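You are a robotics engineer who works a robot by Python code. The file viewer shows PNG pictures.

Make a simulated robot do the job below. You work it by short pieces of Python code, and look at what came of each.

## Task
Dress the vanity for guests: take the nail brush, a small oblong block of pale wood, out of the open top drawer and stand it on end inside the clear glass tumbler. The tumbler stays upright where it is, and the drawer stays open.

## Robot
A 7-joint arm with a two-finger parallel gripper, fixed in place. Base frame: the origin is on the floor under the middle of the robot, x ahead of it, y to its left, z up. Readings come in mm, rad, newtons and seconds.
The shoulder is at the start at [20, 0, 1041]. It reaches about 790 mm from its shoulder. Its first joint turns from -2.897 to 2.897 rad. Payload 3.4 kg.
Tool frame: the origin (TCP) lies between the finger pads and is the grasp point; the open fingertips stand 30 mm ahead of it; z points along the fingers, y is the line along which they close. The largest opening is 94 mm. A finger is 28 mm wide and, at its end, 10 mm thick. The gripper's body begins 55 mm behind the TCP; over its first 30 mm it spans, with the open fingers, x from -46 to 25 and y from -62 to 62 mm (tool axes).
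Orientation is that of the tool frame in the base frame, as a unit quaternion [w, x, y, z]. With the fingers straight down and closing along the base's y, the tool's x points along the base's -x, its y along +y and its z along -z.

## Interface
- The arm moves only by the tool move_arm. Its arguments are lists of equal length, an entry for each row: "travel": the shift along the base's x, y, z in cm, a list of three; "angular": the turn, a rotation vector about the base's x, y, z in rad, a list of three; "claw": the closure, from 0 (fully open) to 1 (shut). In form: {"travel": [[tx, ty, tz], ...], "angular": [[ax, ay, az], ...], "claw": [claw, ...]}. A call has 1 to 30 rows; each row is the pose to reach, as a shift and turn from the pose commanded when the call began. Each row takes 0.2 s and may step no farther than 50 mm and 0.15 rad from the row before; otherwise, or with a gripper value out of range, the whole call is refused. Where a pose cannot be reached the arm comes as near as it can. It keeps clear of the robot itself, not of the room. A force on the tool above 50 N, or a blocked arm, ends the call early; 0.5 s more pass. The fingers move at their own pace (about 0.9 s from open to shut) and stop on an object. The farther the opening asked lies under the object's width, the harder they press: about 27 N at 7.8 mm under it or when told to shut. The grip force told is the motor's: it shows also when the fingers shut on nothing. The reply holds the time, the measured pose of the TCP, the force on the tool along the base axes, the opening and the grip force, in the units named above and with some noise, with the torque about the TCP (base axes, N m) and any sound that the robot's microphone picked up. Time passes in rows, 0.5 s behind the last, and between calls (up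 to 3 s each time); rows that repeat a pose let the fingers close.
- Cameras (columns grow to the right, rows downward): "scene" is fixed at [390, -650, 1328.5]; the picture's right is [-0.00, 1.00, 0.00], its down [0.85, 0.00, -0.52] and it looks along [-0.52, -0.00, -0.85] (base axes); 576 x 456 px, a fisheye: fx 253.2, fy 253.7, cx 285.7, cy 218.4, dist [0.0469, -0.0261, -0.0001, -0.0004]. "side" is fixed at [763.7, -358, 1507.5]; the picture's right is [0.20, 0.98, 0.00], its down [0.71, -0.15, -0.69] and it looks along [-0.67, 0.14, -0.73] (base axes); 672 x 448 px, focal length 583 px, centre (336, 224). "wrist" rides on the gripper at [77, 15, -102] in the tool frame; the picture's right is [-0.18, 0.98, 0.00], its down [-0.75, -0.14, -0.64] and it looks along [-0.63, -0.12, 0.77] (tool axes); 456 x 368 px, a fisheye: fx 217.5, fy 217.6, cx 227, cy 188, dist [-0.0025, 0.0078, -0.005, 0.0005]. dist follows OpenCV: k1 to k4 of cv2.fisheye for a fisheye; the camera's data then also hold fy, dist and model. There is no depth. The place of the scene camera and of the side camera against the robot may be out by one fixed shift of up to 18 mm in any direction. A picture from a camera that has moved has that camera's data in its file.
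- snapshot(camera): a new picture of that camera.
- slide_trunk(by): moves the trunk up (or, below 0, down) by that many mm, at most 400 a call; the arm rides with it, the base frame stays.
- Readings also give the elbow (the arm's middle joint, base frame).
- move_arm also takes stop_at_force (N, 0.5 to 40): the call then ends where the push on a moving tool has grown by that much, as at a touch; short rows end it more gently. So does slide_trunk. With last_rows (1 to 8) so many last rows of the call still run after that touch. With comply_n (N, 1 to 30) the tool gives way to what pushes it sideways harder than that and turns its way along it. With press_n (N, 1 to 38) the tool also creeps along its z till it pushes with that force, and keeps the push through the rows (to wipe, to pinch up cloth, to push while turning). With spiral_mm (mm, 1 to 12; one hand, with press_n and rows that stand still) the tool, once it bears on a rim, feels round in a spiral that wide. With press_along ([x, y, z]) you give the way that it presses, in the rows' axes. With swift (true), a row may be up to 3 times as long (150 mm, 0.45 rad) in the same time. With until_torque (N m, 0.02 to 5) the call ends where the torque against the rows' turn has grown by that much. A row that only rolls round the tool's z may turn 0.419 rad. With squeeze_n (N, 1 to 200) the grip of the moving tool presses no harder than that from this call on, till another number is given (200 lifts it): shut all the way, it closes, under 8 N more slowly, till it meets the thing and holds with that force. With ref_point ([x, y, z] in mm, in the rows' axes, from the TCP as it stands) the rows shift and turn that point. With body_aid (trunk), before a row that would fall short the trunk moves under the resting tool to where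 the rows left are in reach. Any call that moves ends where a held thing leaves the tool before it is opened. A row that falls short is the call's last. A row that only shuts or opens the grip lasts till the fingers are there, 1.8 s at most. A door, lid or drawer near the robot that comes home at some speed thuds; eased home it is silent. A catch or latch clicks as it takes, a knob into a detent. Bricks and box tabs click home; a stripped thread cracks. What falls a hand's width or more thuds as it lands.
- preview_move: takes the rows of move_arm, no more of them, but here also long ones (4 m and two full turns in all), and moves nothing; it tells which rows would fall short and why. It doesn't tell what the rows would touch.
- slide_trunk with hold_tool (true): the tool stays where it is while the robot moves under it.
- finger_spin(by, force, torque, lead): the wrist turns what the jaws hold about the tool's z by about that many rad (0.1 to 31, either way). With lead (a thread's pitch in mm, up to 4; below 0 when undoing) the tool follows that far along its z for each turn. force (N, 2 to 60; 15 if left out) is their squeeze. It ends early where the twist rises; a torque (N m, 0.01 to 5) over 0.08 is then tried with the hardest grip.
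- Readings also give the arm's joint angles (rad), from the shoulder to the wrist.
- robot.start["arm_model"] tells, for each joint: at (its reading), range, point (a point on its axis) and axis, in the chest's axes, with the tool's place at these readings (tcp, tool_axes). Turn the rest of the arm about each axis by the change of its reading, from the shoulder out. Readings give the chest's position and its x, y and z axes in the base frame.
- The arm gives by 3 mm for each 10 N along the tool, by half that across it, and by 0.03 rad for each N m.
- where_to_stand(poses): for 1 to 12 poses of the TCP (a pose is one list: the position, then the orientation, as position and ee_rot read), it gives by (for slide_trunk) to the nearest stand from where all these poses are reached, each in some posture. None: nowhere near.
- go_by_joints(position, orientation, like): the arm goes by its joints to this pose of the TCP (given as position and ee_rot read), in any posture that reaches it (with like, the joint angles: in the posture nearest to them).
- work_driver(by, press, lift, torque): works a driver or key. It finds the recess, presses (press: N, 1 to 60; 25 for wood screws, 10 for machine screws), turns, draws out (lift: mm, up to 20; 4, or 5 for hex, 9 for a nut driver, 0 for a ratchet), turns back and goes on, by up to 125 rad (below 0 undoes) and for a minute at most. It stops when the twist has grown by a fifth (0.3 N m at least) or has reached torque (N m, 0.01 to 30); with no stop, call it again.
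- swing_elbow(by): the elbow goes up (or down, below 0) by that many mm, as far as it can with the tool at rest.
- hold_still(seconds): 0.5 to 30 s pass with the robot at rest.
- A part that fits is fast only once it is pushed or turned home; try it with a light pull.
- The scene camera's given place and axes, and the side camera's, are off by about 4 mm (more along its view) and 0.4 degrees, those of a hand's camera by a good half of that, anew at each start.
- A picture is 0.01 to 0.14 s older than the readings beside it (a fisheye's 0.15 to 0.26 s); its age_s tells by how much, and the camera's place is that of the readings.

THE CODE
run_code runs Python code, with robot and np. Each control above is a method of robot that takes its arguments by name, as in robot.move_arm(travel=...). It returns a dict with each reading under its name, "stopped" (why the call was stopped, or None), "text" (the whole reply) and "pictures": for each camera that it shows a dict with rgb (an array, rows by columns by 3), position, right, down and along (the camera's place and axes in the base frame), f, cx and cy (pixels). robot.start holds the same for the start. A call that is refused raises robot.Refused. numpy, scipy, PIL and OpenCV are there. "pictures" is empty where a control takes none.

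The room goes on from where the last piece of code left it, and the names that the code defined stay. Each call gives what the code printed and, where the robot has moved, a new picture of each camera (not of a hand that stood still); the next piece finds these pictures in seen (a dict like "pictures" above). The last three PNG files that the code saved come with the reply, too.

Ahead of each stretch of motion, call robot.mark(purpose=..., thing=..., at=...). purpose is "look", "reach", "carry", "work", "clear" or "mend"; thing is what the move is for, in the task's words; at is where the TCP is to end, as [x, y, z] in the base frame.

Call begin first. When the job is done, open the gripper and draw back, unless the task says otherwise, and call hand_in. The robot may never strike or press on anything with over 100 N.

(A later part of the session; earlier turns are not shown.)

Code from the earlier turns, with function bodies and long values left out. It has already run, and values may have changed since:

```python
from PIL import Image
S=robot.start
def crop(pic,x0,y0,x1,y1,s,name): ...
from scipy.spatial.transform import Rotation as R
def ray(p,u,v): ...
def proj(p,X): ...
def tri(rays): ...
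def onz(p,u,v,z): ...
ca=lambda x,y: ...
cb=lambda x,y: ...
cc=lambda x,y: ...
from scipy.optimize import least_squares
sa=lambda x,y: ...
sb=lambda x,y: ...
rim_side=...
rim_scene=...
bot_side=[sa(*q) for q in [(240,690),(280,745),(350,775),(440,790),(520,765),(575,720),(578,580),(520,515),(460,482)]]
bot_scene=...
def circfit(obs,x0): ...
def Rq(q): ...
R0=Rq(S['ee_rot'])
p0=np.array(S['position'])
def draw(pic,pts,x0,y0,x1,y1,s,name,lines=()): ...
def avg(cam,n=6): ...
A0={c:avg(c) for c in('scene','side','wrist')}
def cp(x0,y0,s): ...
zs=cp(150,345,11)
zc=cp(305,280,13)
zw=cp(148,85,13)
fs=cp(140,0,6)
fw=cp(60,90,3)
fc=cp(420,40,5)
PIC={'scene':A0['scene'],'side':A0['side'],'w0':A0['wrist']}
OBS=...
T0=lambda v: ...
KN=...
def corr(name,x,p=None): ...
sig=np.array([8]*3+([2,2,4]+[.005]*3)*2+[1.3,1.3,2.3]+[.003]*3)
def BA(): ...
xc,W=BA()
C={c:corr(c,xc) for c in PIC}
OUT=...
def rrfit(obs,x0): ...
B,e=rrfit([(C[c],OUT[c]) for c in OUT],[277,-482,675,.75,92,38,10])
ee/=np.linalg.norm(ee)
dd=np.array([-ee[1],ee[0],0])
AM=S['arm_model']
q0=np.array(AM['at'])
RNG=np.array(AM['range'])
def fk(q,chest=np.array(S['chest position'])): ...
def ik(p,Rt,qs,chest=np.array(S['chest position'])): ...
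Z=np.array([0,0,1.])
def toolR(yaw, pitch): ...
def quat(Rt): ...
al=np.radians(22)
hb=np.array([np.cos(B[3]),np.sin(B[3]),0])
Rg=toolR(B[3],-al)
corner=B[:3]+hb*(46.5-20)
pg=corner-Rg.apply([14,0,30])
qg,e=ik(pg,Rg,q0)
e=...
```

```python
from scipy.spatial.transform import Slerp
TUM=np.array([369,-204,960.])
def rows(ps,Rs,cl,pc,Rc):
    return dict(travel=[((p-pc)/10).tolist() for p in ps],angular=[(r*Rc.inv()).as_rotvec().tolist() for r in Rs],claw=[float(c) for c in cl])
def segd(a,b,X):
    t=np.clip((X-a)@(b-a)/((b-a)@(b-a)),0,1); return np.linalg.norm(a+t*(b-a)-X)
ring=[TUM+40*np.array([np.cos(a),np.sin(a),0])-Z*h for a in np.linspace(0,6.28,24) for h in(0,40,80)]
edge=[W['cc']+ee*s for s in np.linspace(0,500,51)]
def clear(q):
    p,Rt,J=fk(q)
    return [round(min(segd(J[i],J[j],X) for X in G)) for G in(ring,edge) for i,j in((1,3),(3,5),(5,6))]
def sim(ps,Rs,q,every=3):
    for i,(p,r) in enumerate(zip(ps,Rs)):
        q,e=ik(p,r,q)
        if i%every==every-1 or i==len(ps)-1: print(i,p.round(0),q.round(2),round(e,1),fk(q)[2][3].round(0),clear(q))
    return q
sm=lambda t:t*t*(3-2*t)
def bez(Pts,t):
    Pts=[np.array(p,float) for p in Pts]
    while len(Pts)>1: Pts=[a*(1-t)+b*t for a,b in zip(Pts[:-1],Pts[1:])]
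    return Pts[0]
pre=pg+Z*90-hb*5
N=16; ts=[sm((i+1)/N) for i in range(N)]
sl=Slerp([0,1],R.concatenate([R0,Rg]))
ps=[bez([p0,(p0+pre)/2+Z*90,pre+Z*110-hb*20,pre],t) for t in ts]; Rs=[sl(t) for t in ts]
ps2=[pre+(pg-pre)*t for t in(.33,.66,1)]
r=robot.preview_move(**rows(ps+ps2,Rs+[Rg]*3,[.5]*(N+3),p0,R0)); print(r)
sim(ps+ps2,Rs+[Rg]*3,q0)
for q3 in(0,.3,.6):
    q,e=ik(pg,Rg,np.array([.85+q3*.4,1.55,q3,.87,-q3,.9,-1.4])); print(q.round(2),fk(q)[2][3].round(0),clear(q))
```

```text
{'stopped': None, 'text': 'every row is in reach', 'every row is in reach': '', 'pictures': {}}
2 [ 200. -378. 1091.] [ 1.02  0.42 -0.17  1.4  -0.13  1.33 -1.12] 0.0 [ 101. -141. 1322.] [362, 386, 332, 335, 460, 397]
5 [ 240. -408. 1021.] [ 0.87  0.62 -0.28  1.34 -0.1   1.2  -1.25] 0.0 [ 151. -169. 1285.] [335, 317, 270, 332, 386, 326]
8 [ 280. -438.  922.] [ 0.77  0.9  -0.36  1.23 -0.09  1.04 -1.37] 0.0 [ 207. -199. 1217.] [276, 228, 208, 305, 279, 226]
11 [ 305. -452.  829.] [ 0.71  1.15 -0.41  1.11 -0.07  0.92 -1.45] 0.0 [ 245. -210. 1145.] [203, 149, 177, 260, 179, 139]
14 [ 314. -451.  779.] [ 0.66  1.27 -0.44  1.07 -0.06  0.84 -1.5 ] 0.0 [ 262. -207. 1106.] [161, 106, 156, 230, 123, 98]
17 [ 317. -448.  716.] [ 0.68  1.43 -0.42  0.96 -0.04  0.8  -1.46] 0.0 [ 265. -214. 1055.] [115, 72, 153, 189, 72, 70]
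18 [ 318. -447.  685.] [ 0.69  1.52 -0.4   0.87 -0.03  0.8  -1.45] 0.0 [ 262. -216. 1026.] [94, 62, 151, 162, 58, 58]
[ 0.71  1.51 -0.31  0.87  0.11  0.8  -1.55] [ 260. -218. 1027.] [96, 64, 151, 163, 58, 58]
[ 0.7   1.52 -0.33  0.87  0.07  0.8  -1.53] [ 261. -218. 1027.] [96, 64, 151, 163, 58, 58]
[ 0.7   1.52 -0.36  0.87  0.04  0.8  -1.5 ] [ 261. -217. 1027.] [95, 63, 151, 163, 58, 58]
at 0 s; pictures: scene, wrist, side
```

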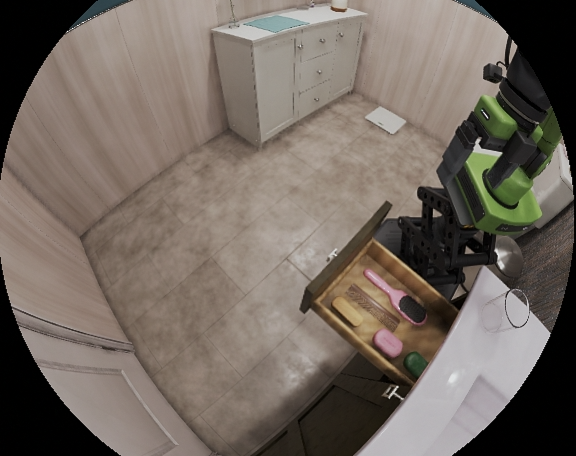

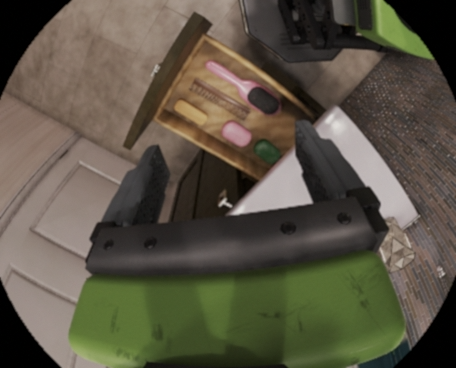

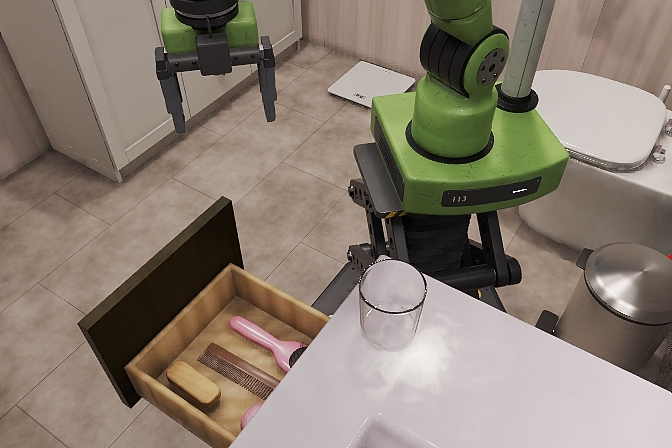

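```python
def ik3(p,Rt,qs,q3):
    def f(q):
        a,b,_=fk(q); return np.r_[(a-p),(b*Rt.inv()).as_rotvec()*300,(q[2]-q3)*100]
    s=least_squares(f,np.clip(qs,RNG[:,0]+.01,RNG[:,1]-.01),bounds=(RNG[:,0],RNG[:,1])); return s.x,np.linalg.norm(s.fun[:6])
for X in (pg,pre):
    q=qg
    for q3 in(-.2,0,.2,.4,.6,.8):
        q,e=ik3(X,Rg,q,q3); print(q.round(2),round(e,1),fk(q)[2][3].round(0),clear(q))
```

```text
[ 0.73  1.52 -0.2   0.85  0.26  0.79 -1.68] 0.0 [ 258. -221. 1025.] [98, 66, 151, 162, 58, 58]
[ 0.77  1.54 -0.    0.77  0.55  0.77 -1.92] 0.0 [ 253. -225. 1016.] [96, 69, 151, 154, 58, 58]
[ 0.79  1.63  0.2   0.56  0.86  0.76 -2.21] 0.0 [ 252. -222.  990.] [84, 66, 151, 128, 58, 58]
[ 0.8   1.67  0.38  0.43  1.06  0.66 -2.43] 5.3 [ 252. -219.  977.] [80, 66, 147, 115, 58, 59]
[ 0.83  1.68  0.57  0.41  1.18  0.5  -2.56] 10.6 [ 250. -221.  979.] [82, 68, 143, 117, 59, 59]
[ 0.85  1.69  0.77  0.37  1.27  0.33 -2.68] 14.9 [ 248. -223.  979.] [85, 70, 139, 118, 59, 59]
[ 0.72  1.27 -0.2   1.05  0.29  0.83 -1.74] 0.0 [ 255. -216. 1105.] [163, 107, 155, 230, 118, 95]
[ 0.78  1.29 -0.    0.99  0.57  0.8  -1.95] 0.0 [ 249. -224. 1099.] [161, 109, 155, 226, 118, 95]
[ 0.82  1.33  0.2   0.89  0.84  0.75 -2.17] 0.0 [ 244. -231. 1085.] [153, 109, 154, 217, 118, 95]
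[ 0.85  1.41  0.4   0.69  1.12  0.68 -2.43] 0.0 [ 246. -233. 1062.] [134, 102, 154, 198, 118, 95]
[ 0.84  1.49  0.59  0.47  1.33  0.55 -2.67] 3.2 [ 251. -229. 1039.] [113, 91, 152, 177, 119, 95]
[ 0.87  1.51  0.79  0.42  1.42  0.38 -2.77] 7.3 [ 249. -231. 1037.] [114, 91, 148, 176, 119, 95]
at 0 s; pictures: none, as the robot has not moved
```

```python
CH0=np.array(S['chest position'])
def clear(q,chest=CH0):
    p,Rt,J=fk(q,chest)
    return [round(min(segd(J[i],J[j],X) for X in G)) for G in(ring,edge) for i,j in((1,3),(3,4),(4,5),(5,6))]
for a_ in(22,20,18):
    Rg_=toolR(B[3],-np.radians(a_)); pg_=corner-Rg_.apply([14,0,30])
    for dz in(-160,-120,-80,-40,0,30,50):
        q,e=ik(pg_,Rg_,q0,CH0+Z*dz); print(a_,dz,q.round(2),round(e,1),fk(q,CH0+Z*dz)[2][3].round(0),clear(q,CH0+Z*dz))
```

```text
22 -160 [ 0.63  1.14 -0.47  1.11 -0.07  0.93 -1.53] 0.0 [ 258. -193.  989.] [77, 51, 101, 151, 111, 66, 57, 58]
22 -120 [ 0.64  1.22 -0.45  1.09 -0.06  0.87 -1.51] 0.0 [ 263. -200. 1004.] [80, 51, 103, 151, 128, 68, 57, 58]
22 -80 [ 0.66  1.31 -0.43  1.05 -0.05  0.83 -1.49] 0.0 [ 266. -206. 1016.] [85, 54, 104, 151, 144, 71, 57, 58]
22 -40 [ 0.67  1.41 -0.42  0.98 -0.05  0.8  -1.46] 0.0 [ 266. -212. 1023.] [89, 58, 106, 151, 156, 73, 58, 58]
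22 0 [ 0.69  1.52 -0.42  0.87 -0.06  0.8  -1.43] 0.0 [ 263. -216. 1026.] [94, 63, 107, 151, 162, 74, 58, 58]
22 30 [ 0.71  1.62 -0.42  0.75 -0.06  0.82 -1.4 ] 0.0 [ 256. -219. 1024.] [98, 66, 108, 151, 161, 75, 58, 58]
22 50 [ 0.72  1.7  -0.43  0.64 -0.07  0.85 -1.38] 0.1 [ 248. -220. 1019.] [101, 70, 109, 151, 157, 76, 58, 58]
20 -160 [ 0.66  1.12 -0.45  1.11 -0.09  0.93 -1.54] 0.0 [ 252. -199.  992.] [84, 59, 109, 156, 114, 74, 66, 66]
20 -120 [ 0.67  1.2  -0.43  1.09 -0.08  0.87 -1.52] 0.0 [ 257. -205. 1008.] [87, 60, 110, 156, 131, 77, 66, 66]
20 -80 [ 0.68  1.29 -0.41  1.05 -0.07  0.83 -1.5 ] 0.0 [ 260. -211. 1019.] [91, 63, 111, 156, 147, 79, 66, 66]
20 -40 [ 0.69  1.39 -0.4   0.99 -0.07  0.8  -1.47] 0.0 [ 261. -217. 1027.] [96, 67, 113, 156, 160, 81, 66, 66]
20 0 [ 0.71  1.51 -0.4   0.88 -0.07  0.79 -1.44] 0.0 [ 258. -221. 1030.] [101, 71, 114, 156, 167, 83, 66, 66]
20 30 [ 0.73  1.61 -0.4   0.76 -0.08  0.81 -1.41] 0.0 [ 252. -223. 1028.] [104, 74, 115, 156, 166, 84, 66, 66]
20 50 [ 0.74  1.68 -0.4   0.66 -0.08  0.84 -1.39] 0.1 [ 245. -224. 1024.] [107, 77, 116, 156, 163, 84, 66, 66]
18 -160 [ 0.69  1.11 -0.43  1.11 -0.11  0.94 -1.54] 0.0 [ 246. -204.  995.] [90, 67, 116, 161, 117, 83, 74, 74]
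18 -120 [ 0.7   1.19 -0.41  1.09 -0.1   0.87 -1.53] 0.0 [ 251. -210. 1011.] [93, 69, 117, 161, 134, 85, 74, 74]
18 -80 [ 0.71  1.28 -0.39  1.06 -0.09  0.82 -1.51] 0.0 [ 255. -217. 1022.] [98, 72, 119, 161, 150, 88, 74, 74]
18 -40 [ 0.72  1.38 -0.38  0.99 -0.09  0.79 -1.48] 0.0 [ 256. -222. 1030.] [103, 76, 120, 161, 163, 89, 74, 74]
18 0 [ 0.73  1.5  -0.38  0.88 -0.09  0.78 -1.45] 0.0 [ 253. -226. 1034.] [107, 79, 122, 161, 171, 91, 74, 74]
18 30 [ 0.75  1.59 -0.38  0.77 -0.09  0.8  -1.43] 0.0 [ 248. -228. 1032.] [110, 82, 123, 161, 171, 92, 74, 74]
18 50 [ 0.77  1.67 -0.38  0.67 -0.09  0.82 -1.41] 0.1 [ 242. -229. 1028.] [113, 85, 123, 161, 168, 92, 74, 74]
at 0 s; pictures: none, as the robot has not moved
```

```python
al=np.radians(21); Rg=toolR(B[3],-al); pg=corner-Rg.apply([14,0,30])
pre=pg+Z*80-hb*4
N=16; ts=[sm((i+1)/N) for i in range(N)]
sl=Slerp([0,1],R.concatenate([R0,Rg]))
ps=[bez([p0,(p0+pre)/2+Z*90,pre+Z*110-hb*20,pre],t) for t in ts]; Rs=[sl(t) for t in ts]
print(np.linalg.norm(np.diff([p0]+ps,axis=0),axis=1).round(0))
CMD={'p':p0.copy(),'R':R0}
def go(ps,Rs,cl,**k):
    r=robot.move_arm(**rows(ps,Rs,cl,CMD['p'],CMD['R']),**k); print(r['text'])
    if r['stopped']: CMD['p']=np.array(r['position']); CMD['R']=Rq(r['ee_rot'])
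    else: CMD['p']=np.array(ps[-1]); CMD['R']=Rs[-1]
    print('err',(np.array(r['position'])-ps[-1]).round(1),(Rq(r['ee_rot'])*Rs[-1].inv()).as_rotvec().round(3),'clear',clear(np.array(r['joint angles']),np.array(r['chest position'])))
    return r
robot.mark(purpose='reach',thing='nail brush',at=pg.round(1).tolist())
r1=go(ps,Rs,[.51*min(1,(i+1)/12) for i in range(N)])
```

```text
[ 4. 11. 18. 24. 30. 34. 37. 39. 39. 37. 33. 29. 23. 17. 11.  4.]
t: 4.3
position: [314.2, -449.5, 766.2]
ee_rot: [-0.169, -0.355, 0.917, -0.065]
ft_force: [-0.2, 0.4, 1.4]
wrist_torque: [0.01, 0.02, -0.03]
finger_gap: 45.6
gripper_force: 0.1
joint angles: [0.67, 1.295, -0.449, 1.061, -0.099, 0.822, -1.468]
elbow: [260.1, -208.6, 1098.7]
joints allow a turn about the tool's z of: [5.585, -2.618]
trunk travel left (down, up): [-160.0, 226.0]
chest position: [0.6, -0.8, 1041.0]
chest axes: [[1.0, 0.0, -0.0014], [0.0, 1.0, 0.0007], [0.0014, -0.0007, 1.0]]
err [-0.6  0.6  0.7] [ 0.002 -0.001 -0.008] clear [156, 109, 122, 156, 226, 152, 116, 96]
at 4 s; pictures: scene, wrist, side
```

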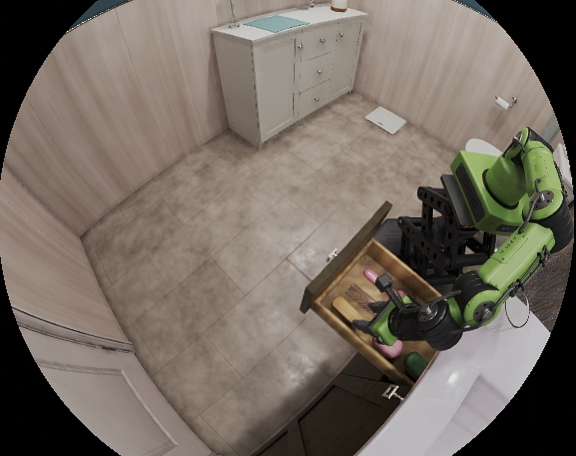

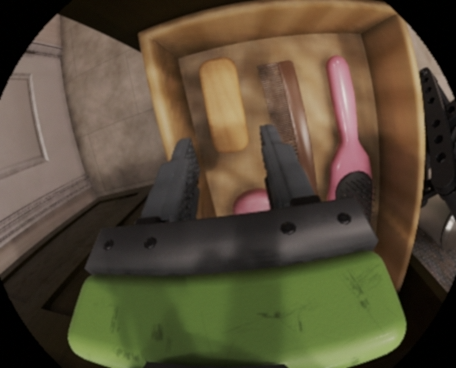

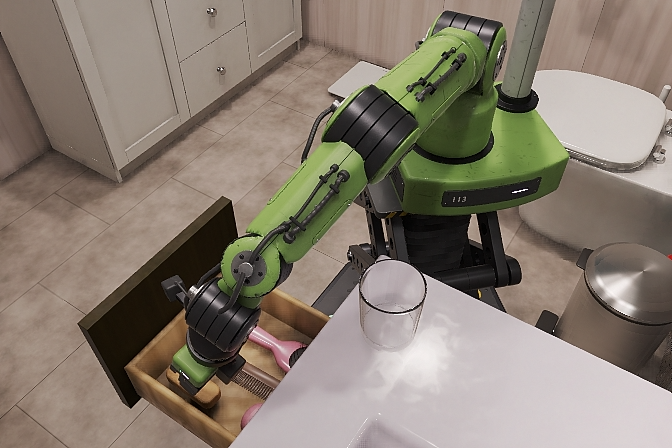

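```python
A1={c:avg(c) for c in('scene','side','wrist')}
C1={c:corr(c,xc,A1[c]) for c in A1}
def rr(B,z=None):
    c,s=np.cos(B[3]),np.sin(B[3]); out=[]
    for k,(sx,sy) in enumerate([(1,1),(-1,1),(-1,-1),(1,-1)]):
        for a in np.linspace(0,np.pi/2,6)+k*np.pi/2:
            x=sx*(B[4]/2-B[6])+B[6]*np.cos(a); y=sy*(B[5]/2-B[6])+B[6]*np.sin(a)
            out.append([B[0]+c*x-s*y,B[1]+s*x+c*y,B[2] if z is None else z])
    return np.array(out+out[:1])
p1=np.array(r1['position']);R1=Rq(r1['ee_rot'])
tips=[p1+R1.apply([x,y,30]) for x in(-14,14) for y in(-32.8,-22.8,22.8,32.8)]
draw(C1['wrist'],tips+list(W.values()),120,10,340,220,5,'a.png',[rr(B),[W['dc_fi']+dd*s for s in np.linspace(0,200,20)]])
J=fk(np.array(r1['joint angles']),np.array(r1['chest position']))[2]
draw(C1['side'],list(J)+tips,140,70,440,420,3,'b.png',[J])
draw(C1['scene'],list(J)+tips,330,180,576,390,4,'c.png',[J])
for c in('side','scene'): print(c,[round(float((np.linalg.norm(j-C1[c]['position']) if c=='scene' else (j-C1[c]['position'])@C1[c]['along'])/C1[c]['f']),2) for j in J])
```

```text
side [1.7, 1.51, 1.38, 1.11, 1.1, 1.12, 1.22]
scene [3.41, 3.14, 2.79, 2.0, 1.71, 1.74, 1.93]
at 4 s; pictures: a.png, b.png, c.png
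```

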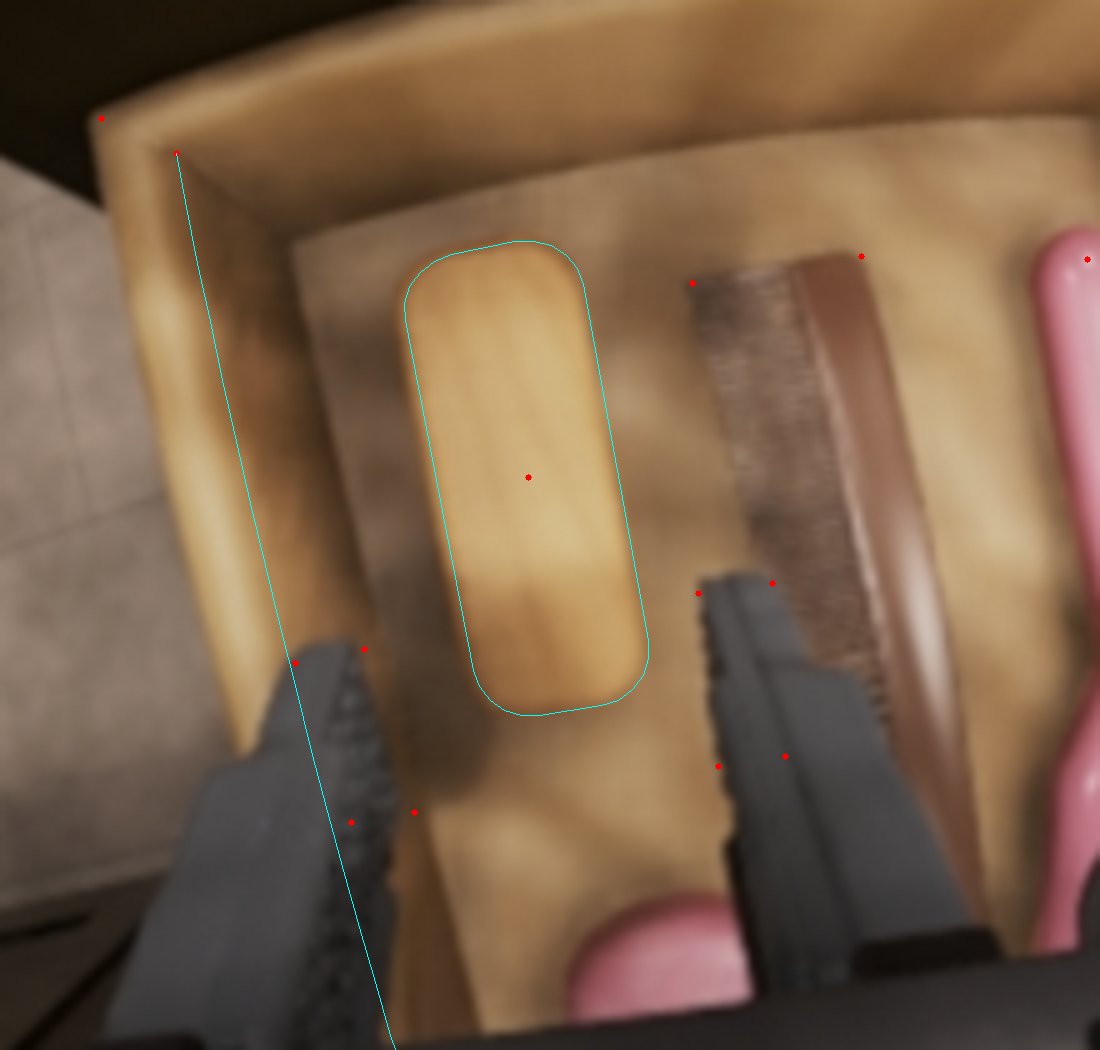

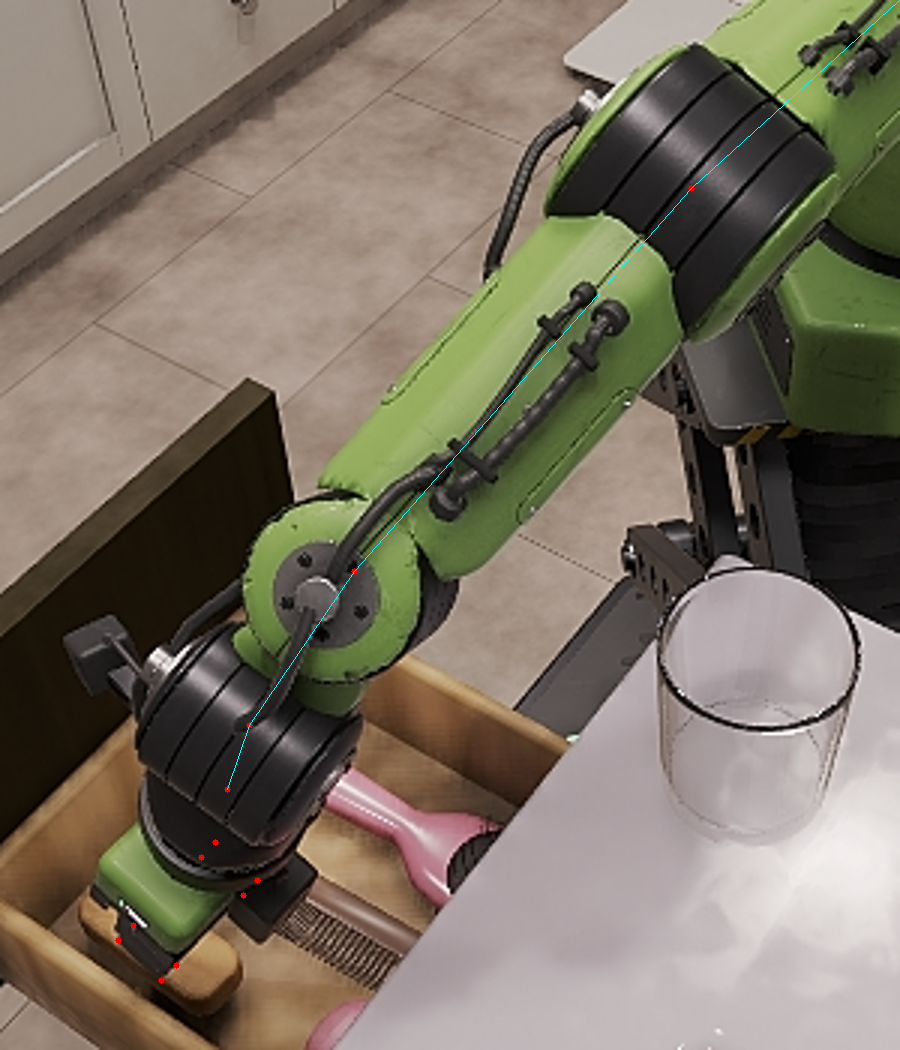

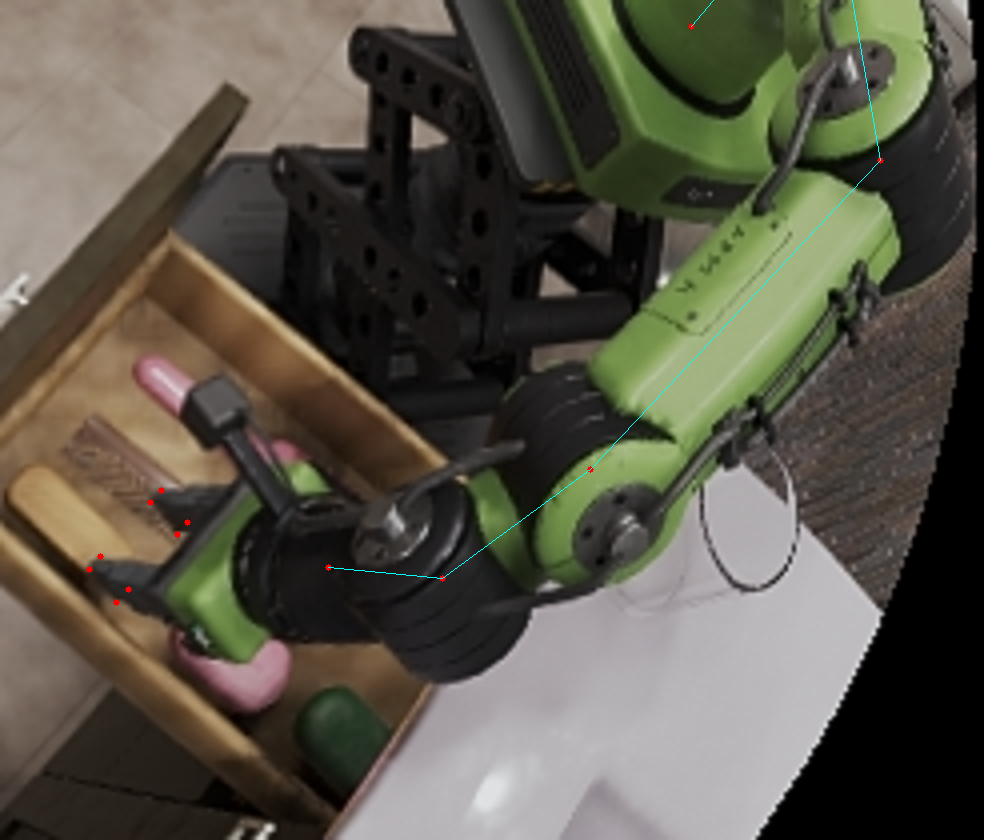

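```python
w1=cp(120,10,5)
PIC['w1']=A1['wrist']
for n,uv in {'dc_f':(90,116),'dc_fi':(172,150),'comb_a':(858,252),'comb_b':(690,280),'hb':(1085,255)}.items(): OBS[n]['w1']=w1(*uv)
OBS['fl_f']={'w1':w1(294,241),'w0':zw(205,312)}
OBS['fl']['w1']=(360,34)
KN+= [('w1',w1(356,641),p1+R1.apply([14,-22.8,30])),('w1',w1(700,579),p1+R1.apply([14,22.8,30]))]
xc,W=BA(); C={c:corr(c,xc) for c in PIC}
OUT['w1']=[w1(*q) for q in [(520,238),(565,254),(587,295),(605,390),(622,490),(640,590),(651,660),(620,704),(540,718),(490,706),(466,665),(447,570),(428,480),(410,390),(400,310),(425,262),(470,246)]]
B,e=rrfit([(C[c],OUT[c]) for c in OUT],B); print(B.round(2),np.degrees(B[3]),e)
print(circfit([(C['side'],rim_side),(C['scene'],rim_scene)],[330,-200,960,40])[0])
print(circfit([(C['side'],bot_side),(C['scene'],bot_scene)],[330,-200,870,40])[0])
for n in W: print(n,((W[n]-B[:3])@dd).round(1),((W[n]-B[:3])@ee).round(1),W[n][2].round(1))
for uv in[cb(637,870),cb(850,595),cb(1035,360)]: print('counter edge',((onz(C['side'],*uv,W['cc'][2])-B[:3])@np.array([dd,ee]).T).round(1))
for uv in[w1(200,330),w1(232,470),w1(268,610)]: print('wall',((onz(C['w1'],*uv,W['dc_f'][2])-B[:3])@np.array([dd,ee]).T).round(1))
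hb=np.array([np.cos(B[3]),np.sin(B[3]),0])
for uv in[(700,595),(715,650),(722,715)]:
    o,d=ray(C['side'],*zs(*uv)); X=o+d*((B[:3]+hb*B[4]/2-o)@hb)/(d@hb); print('end face',X.round(1))
for a_ in(21,22,23,24):
    Rg_=toolR(B[3],-np.radians(a_)); pg_=corner-Rg_.apply([14,0,30])
    q,e=ik(pg_,Rg_,np.array(r1['joint angles'])); _,Rt,J=fk(q)
    q2=q.copy();q2[5]+=.01; ax=(fk(q2)[1]*Rt.inv()).as_rotvec()/.01
    E=np.array([W['cc']+ee*s-Z*h for s in np.linspace(0,500,251) for h in(0,20)])-J[5]
    l=E@ax; rad=np.linalg.norm(E-np.outer(l,ax),axis=1)
    print(a_,ax.round(2),np.hypot(np.maximum(abs(l)-38,0),np.maximum(rad-33,0)).min().round(1),clear(q))
im=A0['side']['rgb'][280:360,345:440]; im=np.clip((im-150)*3.5,0,255)
Image.fromarray(im.astype(np.uint8)).resize((950,800),Image.BICUBIC).save('a.png')
im=A0['scene']['rgb'][280:345,470:540]; im=np.clip((im-130)*4,0,255)
Image.fromarray(im.astype(np.uint8)).resize((840,780),Image.BICUBIC).save('b.png')
```

```text
shift [ 1.5  7.2 -3.5] norm [ 0.2  0.9 -0.4  0.3  0.2 -0.6 -1.5  0.6  0.5 -0.2 -0.   0.8 -0.4 -0.5
  0.5  0.1  1.8  1.   0.2  0.  -0.2] rms 0.52 max 2.1
dc_r [  92.2 -401.2  722.1] [1.7 1.5 2.7]
dc_f [ 262.5 -574.6  721.4] [0.8 1.3 2.1]
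dc_fi [ 261.9 -558.9  717.7] [0.7 1.1 2.1]
ft_ro [  55.1 -395.   846.9] [1.4 1.1 3. ]
ft_fo [ 260.7 -602.7  844.2] [1.2 1.4 2. ]
ft_fi [ 273.6 -589.4  843.4] [1.1 1.2 1.9]
fl [ 107.6 -402.4  647.5] [2.9 1.1 4.2]
comb_a [ 197.7 -451.6  648.2] [1.3 0.8 3. ]
comb_b [ 224.7 -478.2  646.2] [1.1 0.8 3.1]
hb [ 167.5 -411.6  658. ] [1.4 0.8 2.5]
bc [ 281.3 -482.   674.7] [1.3 1.2 2.8]
cc [ 243.5 -179.8  864.2] [1.1 1.2 1.9]
soap [ 372.4 -375.6  667.4] [1.7 1.6 4.3]
fl_f [ 261.4 -557.7  649.5] [1.  3.  6.9]
[ 281.38 -481.89  677.56    0.75   93.37   35.03   11.47] 42.8279528813836 0.7202263127834413
[ 370.  -204.3  960.1   38.8]
[ 368.6 -203.3  876.7   32.7]
dc_r -78.6 -190.0 722.1
dc_f -78.3 53.0 721.4
dc_fi -67.8 41.4 717.7
ft_ro -100.8 -220.4 846.9
ft_fo -99.3 71.8 844.2
ft_fi -80.8 71.4 843.4
fl -68.5 -178.4 647.5
comb_a -38.6 -80.2 648.2
comb_b -37.9 -42.3 646.2
hb -32.1 -129.9 658.0
bc -0.2 0.0 674.7
cc 184.3 -242.3 864.2
soap 139.4 -12.2 667.4
fl_f -67.3 40.1 649.5
counter edge [188.3  91.6]
counter edge [186.2  -7.6]
counter edge [ 184.9 -108.1]
wall [-33.4  41.5]
wall [-9.4 41.3]
wall [13.9 40.9]
end face [ 317.3 -451.9  676.7]
end face [ 317.6 -452.3  661.1]
end face [ 319.1 -453.9  644.9]
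21 [ 0.58  0.73 -0.35] 19.8 [97, 67, 111, 154, 165, 79, 62, 62]
22 [ 0.57  0.73 -0.37] 15.4 [94, 63, 107, 151, 162, 75, 58, 58]
23 [ 0.56  0.73 -0.39] 11.1 [91, 58, 104, 149, 160, 70, 54, 54]
24 [ 0.56  0.73 -0.4 ] 6.7 [88, 54, 100, 147, 157, 66, 50, 50]
at 4 s; pictures: a.png, b.png
```

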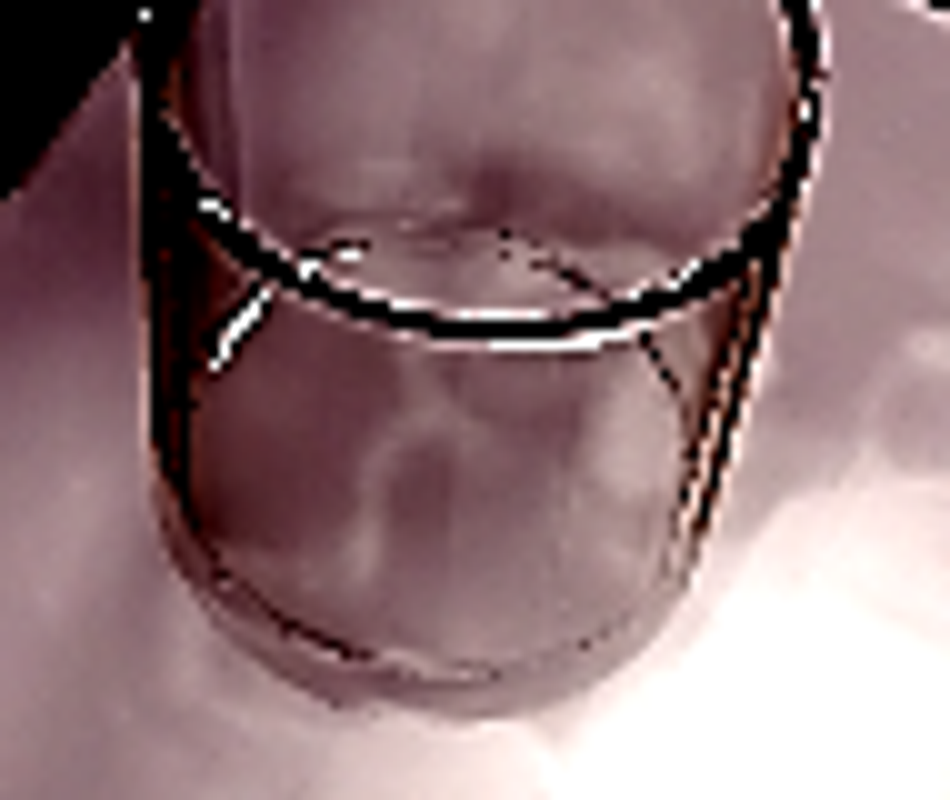

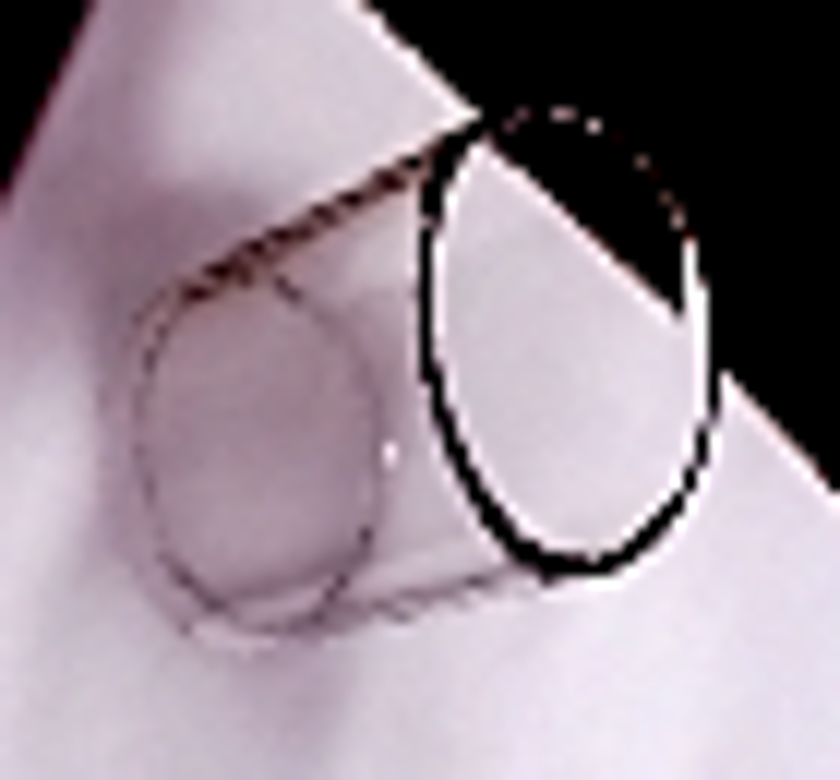

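```python
al=np.radians(22); Rg=toolR(np.radians(44.0),-al)
corner=B[:3]+hb*(B[4]/2-19.3)-ee*0.8; corner[2]=662.3
pg=corner-Rg.apply([14,0,30]); print(pg)
N=7; ts=[sm((i+1)/N) for i in range(N)]
sl=Slerp([0,1],R.concatenate([CMD['R'],Rg]))
pa=CMD['p']
ps=[bez([pa,pg+Z*50-hb*1.5,pg+Z*25,pg],t) for t in ts]; Rs=[sl(min(1,t*2)) for t in ts]
robot.mark(purpose='reach',thing='nail brush',at=pg.round(1).tolist())
r2=go(ps,Rs,[.51]*N,stop_at_force=6)
A2={c:avg(c,4) for c in('side','wrist')}; C2={c:corr(c,xc,A2[c]) for c in A2}
p2=np.array(r2['position']);R2=Rq(r2['ee_rot'])
tips=[p2+R2.apply([x,y,30]) for x in(-14,14) for y in(-32.8,-22.8,22.8,32.8)]
draw(C2['wrist'],tips,100,10,340,230,4,'a.png',[rr(B)])
draw(C2['side'],tips,140,300,320,448,5,'b.png',[rr(B)])
```

```text
[ 318.32760883 -445.8810327   684.87102333]
t: 7.4
position: [317.2, -445.6, 714.8]
ee_rot: [-0.176, -0.367, 0.911, -0.073]
ft_force: [0.8, 0.0, 2.2]
wrist_torque: [-0.07, -0.03, -0.03]
finger_gap: 45.7
gripper_force: 0.1
joint angles: [0.661, 1.422, -0.447, 0.988, -0.08, 0.768, -1.447]
elbow: [266.9, -207.5, 1060.0]
joints allow a turn about the tool's z of: [5.585, -2.618]
trunk travel left (down, up): [-160.0, 226.0]
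chest position: [0.6, -0.6, 1041.0]
chest axes: [[1.0, 0.0, -0.0014], [0.0, 1.0, 0.0006], [0.0014, -0.0006, 1.0]]
stopped in row 5: the force on the tool changed by as much as was asked; the commanded pose now lies on the row's line, as far along as the tool got
err [-1.1  0.3 29.9] [-0.002 -0.003 -0.001] clear [118, 74, 105, 149, 193, 103, 72, 70]
at 7 s; pictures: scene, wrist, side, a.png, b.png
```

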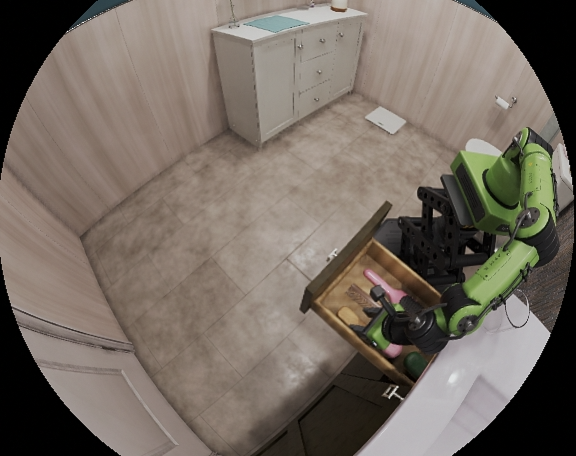

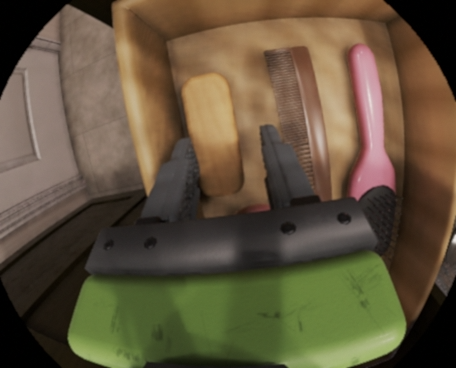

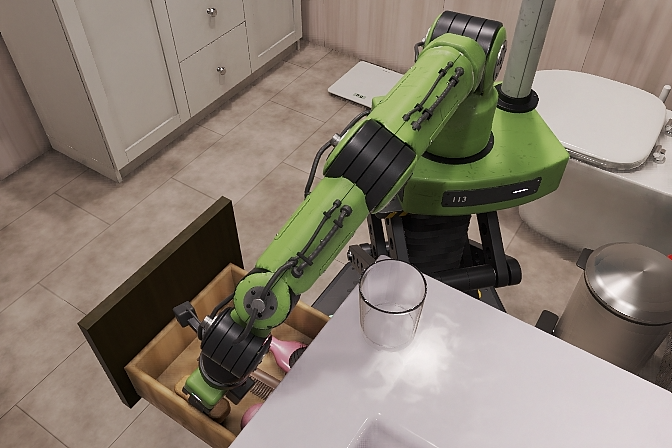

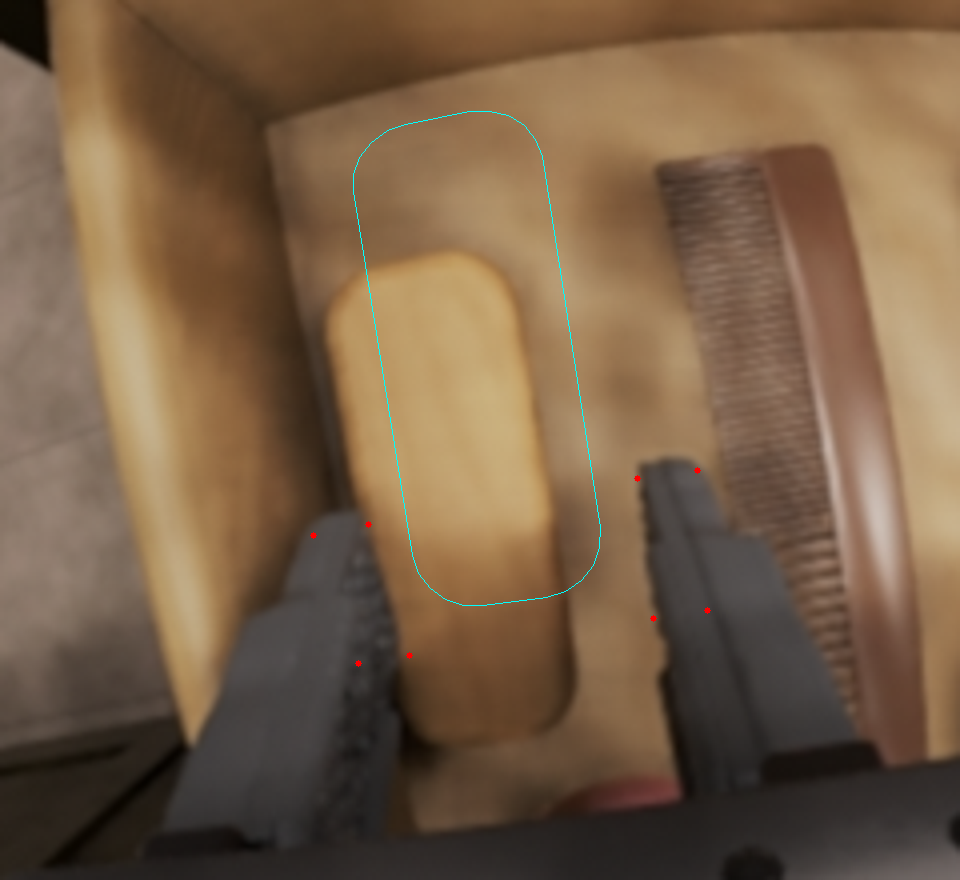

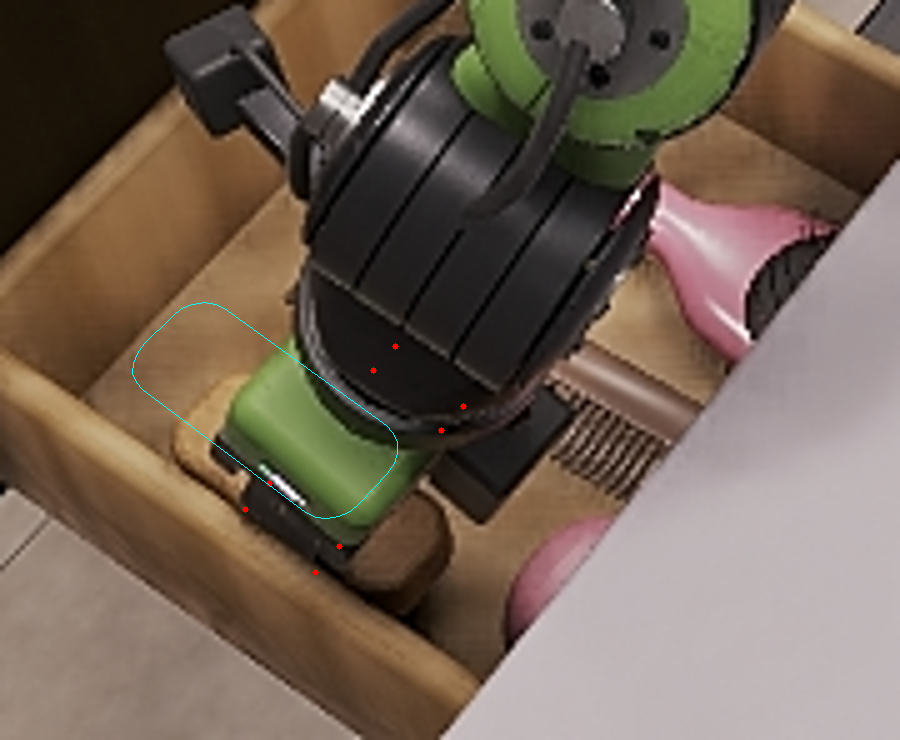

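```python
A2['scene']=avg('scene',4); C2['scene']=corr('scene',xc,A2['scene'])
w2=cp(100,10,4); s2=cp(140,300,5)
O2=[(C2['wrist'],[w2(*q) for q in [(450,250),(495,266),(518,310),(530,390),(545,470),(556,540),(568,620),(576,680),(555,722),(500,741),(440,742),(410,720),(360,505),(343,420),(327,340),(340,290),(390,262)]]),
    (C2['side'],[s2(*q) for q in [(240,377),(205,392),(175,435),(190,466),(230,496),(425,495),(447,530),(425,568),(390,592)]])]
B2,e=rrfit(O2,B+[25,12,0,0,0,0,0]); print(B2.round(2),np.degrees(B2[3]),e)
print('shift',((B2-B)[:3]@np.array([dd,ee,Z]).T).round(1))
print('tcp',((p2-B[:3])@np.array([dd,ee,Z]).T).round(1))
for t in tips: print(((t-B[:3])@np.array([dd,ee]).T).round(1),t[2].round(1))
wl=[W['dc_fi']+dd*s+Z*2 for s in np.linspace(0,200,20)]
fl=[np.r_[(W['dc_fi']+dd*s)[:2],646] for s in np.linspace(0,200,20)]
draw(C2['wrist'],tips+list(W.values()),100,0,340,230,4,'a.png',[rr(B2),wl,fl])
draw(C2['side'],list(W.values()),110,250,330,448,4,'b.png',[rr(B2),wl])
draw(C2['scene'],list(W.values()),300,230,470,400,5,'c.png',[rr(B2),wl])
```

```text
[ 307.4  -469.86  673.94    0.76   95.83   35.32   13.34] 43.57460262635505 0.4419225309048398
shift [27.   9.6 -3.6]
tcp [51.  -0.8 37.2]
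[52.5 32.1] 681.9
[52.6 22.1] 681.8
[ 52.9 -23.5] 681.7
[ 53.  -33.5] 681.6
[26.5 31.8] 692.3
[26.6 21.8] 692.3
[ 27.  -23.8] 692.1
[ 27.1 -33.8] 692.1
at 7 s; pictures: a.png, b.png, c.png
```

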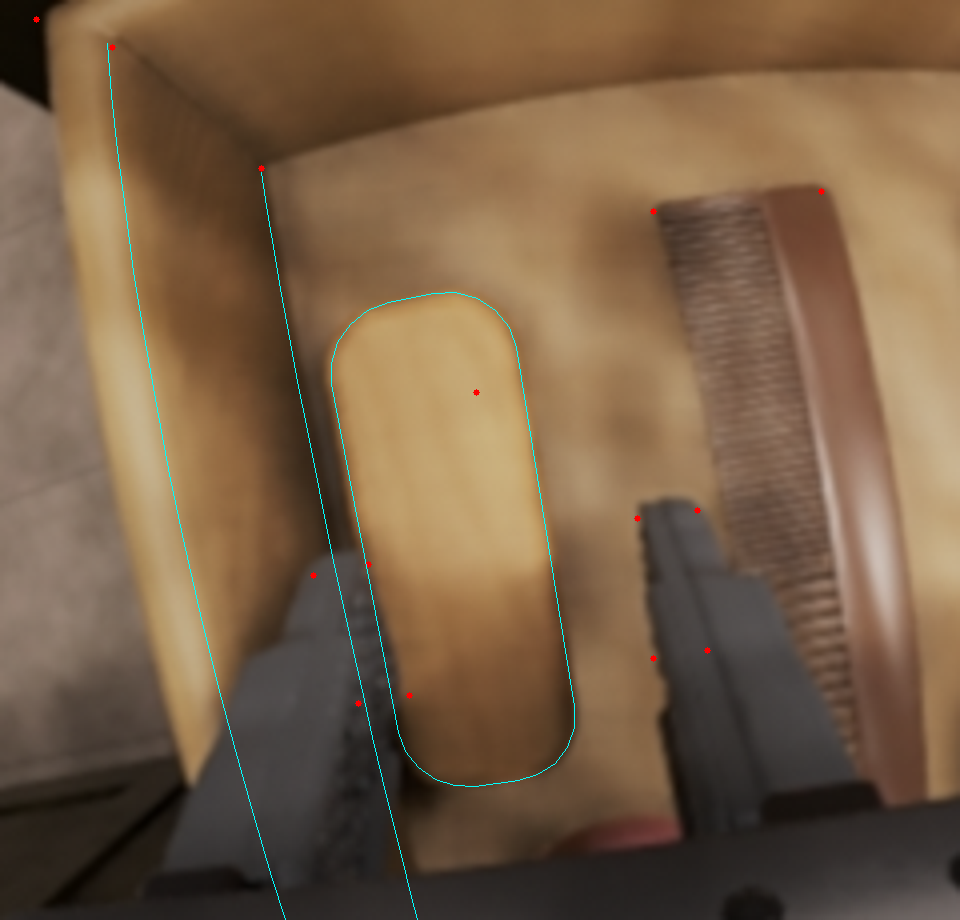

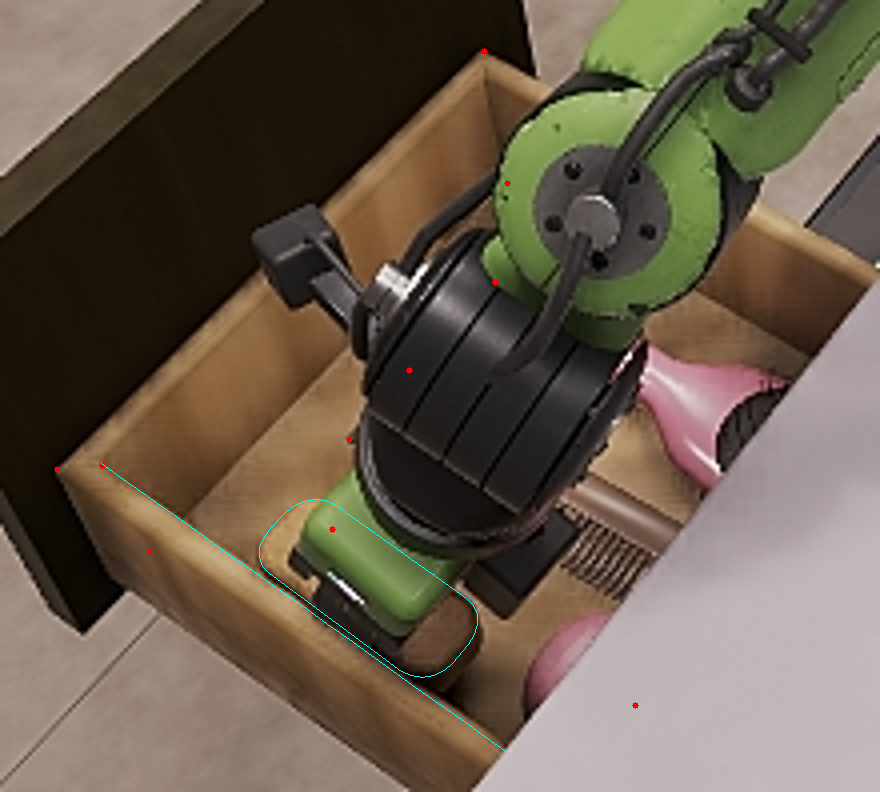

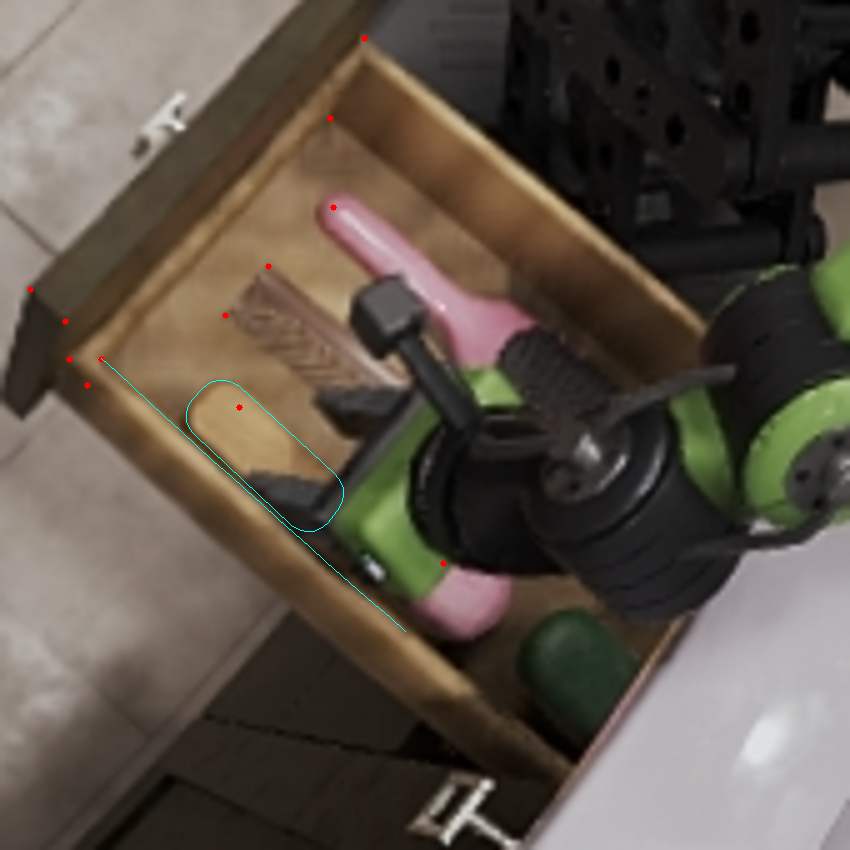

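```python
O=B[:3].copy(); O[2]=0
DE=lambda d,e,z:O+dd*d+ee*e+Z*z
yawd=np.arctan2(dd[1],dd[0])
def fpose(d,e,z,a,roll):
    # pose from the front tip corner of the outer finger's inner face
    Rt=R.from_rotvec(-dd*np.radians(roll))*toolR(yawd,-np.radians(a))
    return DE(d,e,z)-Rt.apply([14,-22.8,30]),Rt
def drum(q,ch):
    _,Rt,J=fk(q,ch); q2=q.copy();q2[5]+=.01; ax=(fk(q2,ch)[1]*Rt.inv()).as_rotvec()/.01
    E=np.array([W['cc']+ee*s-Z*h for s in np.linspace(0,500,251) for h in(0,20)])-J[5]
    l=E@ax; rad=np.linalg.norm(E-np.outer(l,ax),axis=1)
    return np.hypot(np.maximum(abs(l)-38,0),np.maximum(rad-33,0)).min().round(1)
ch=np.array(r2['chest position']); qn=np.array(r2['joint angles']); print('fk err',(fk(qn,ch)[0]-p2).round(1))
for z in(674,677.5):
    print(z,[((onz(C2['wrist'],*w2(*uv),z)-O)@np.array([dd,ee]).T).round(1).tolist() for uv in[(490,742),(420,256),(360,505),(568,620),(576,680)]])
dc=73.5-19.3
for k in[(dc,29,694,17,8),(dc,29,680,17,8),(dc,26.5,671,17,4),(dc,23.5,664,17,0),(dc,23.5,664,16,0)]:
    p,Rt=fpose(*k); q,e=ik(p,Rt,qn,ch)
    print(k,p.round(1),clear(q,ch),drum(q,ch),[round(float((p+Rt.apply(v)-O)@ee),1) for v in[(-14,-22.8,30),(-14,-32.8,30),(-14,-37,1),(-14,-38.1,-41)]],'body z',(p+Rt.apply([-15,-50,-55]))[2].round())
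```

```text
fk err [-1.  -1.   2.8]
674 [[74.5, 11.5], [-20.8, 7.0], [23.8, 27.3], [52.6, -7.8], [64.5, -7.4]]
677.5 [[73.3, 11.0], [-19.9, 6.6], [23.7, 26.4], [51.8, -7.9], [63.6, -7.6]]
(54.2, 29, 694, 17, 8) [ 338.  -430.6  715.2] [137, 73, 89, 126, 213, 107, 66, 59] 19.6 [30.1, 40.0, 40.3, 35.8] body z 770.0
(54.2, 29, 680, 17, 8) [ 338.  -430.6  701.2] [127, 66, 90, 126, 204, 94, 57, 55] 13.9 [30.1, 40.0, 40.3, 35.8] body z 756.0
(54.2, 26.5, 671, 17, 4) [ 337.3 -429.9  693.9] [114, 65, 98, 135, 190, 88, 54, 53] 11.5 [27.1, 37.0, 39.3, 37.6] body z 746.0
(54.2, 23.5, 664, 17, 0) [ 336.4 -428.9  688.6] [104, 65, 104, 144, 175, 82, 52, 52] 9.6 [23.5, 33.5, 37.7, 38.8] body z 737.0
(54.2, 23.5, 664, 16, 0) [ 336.1 -429.2  689. ] [107, 69, 108, 146, 177, 86, 56, 56] 13.7 [23.5, 33.5, 37.7, 38.8] body z 738.0
at 7 s; pictures: none, as the robot has not moved
```

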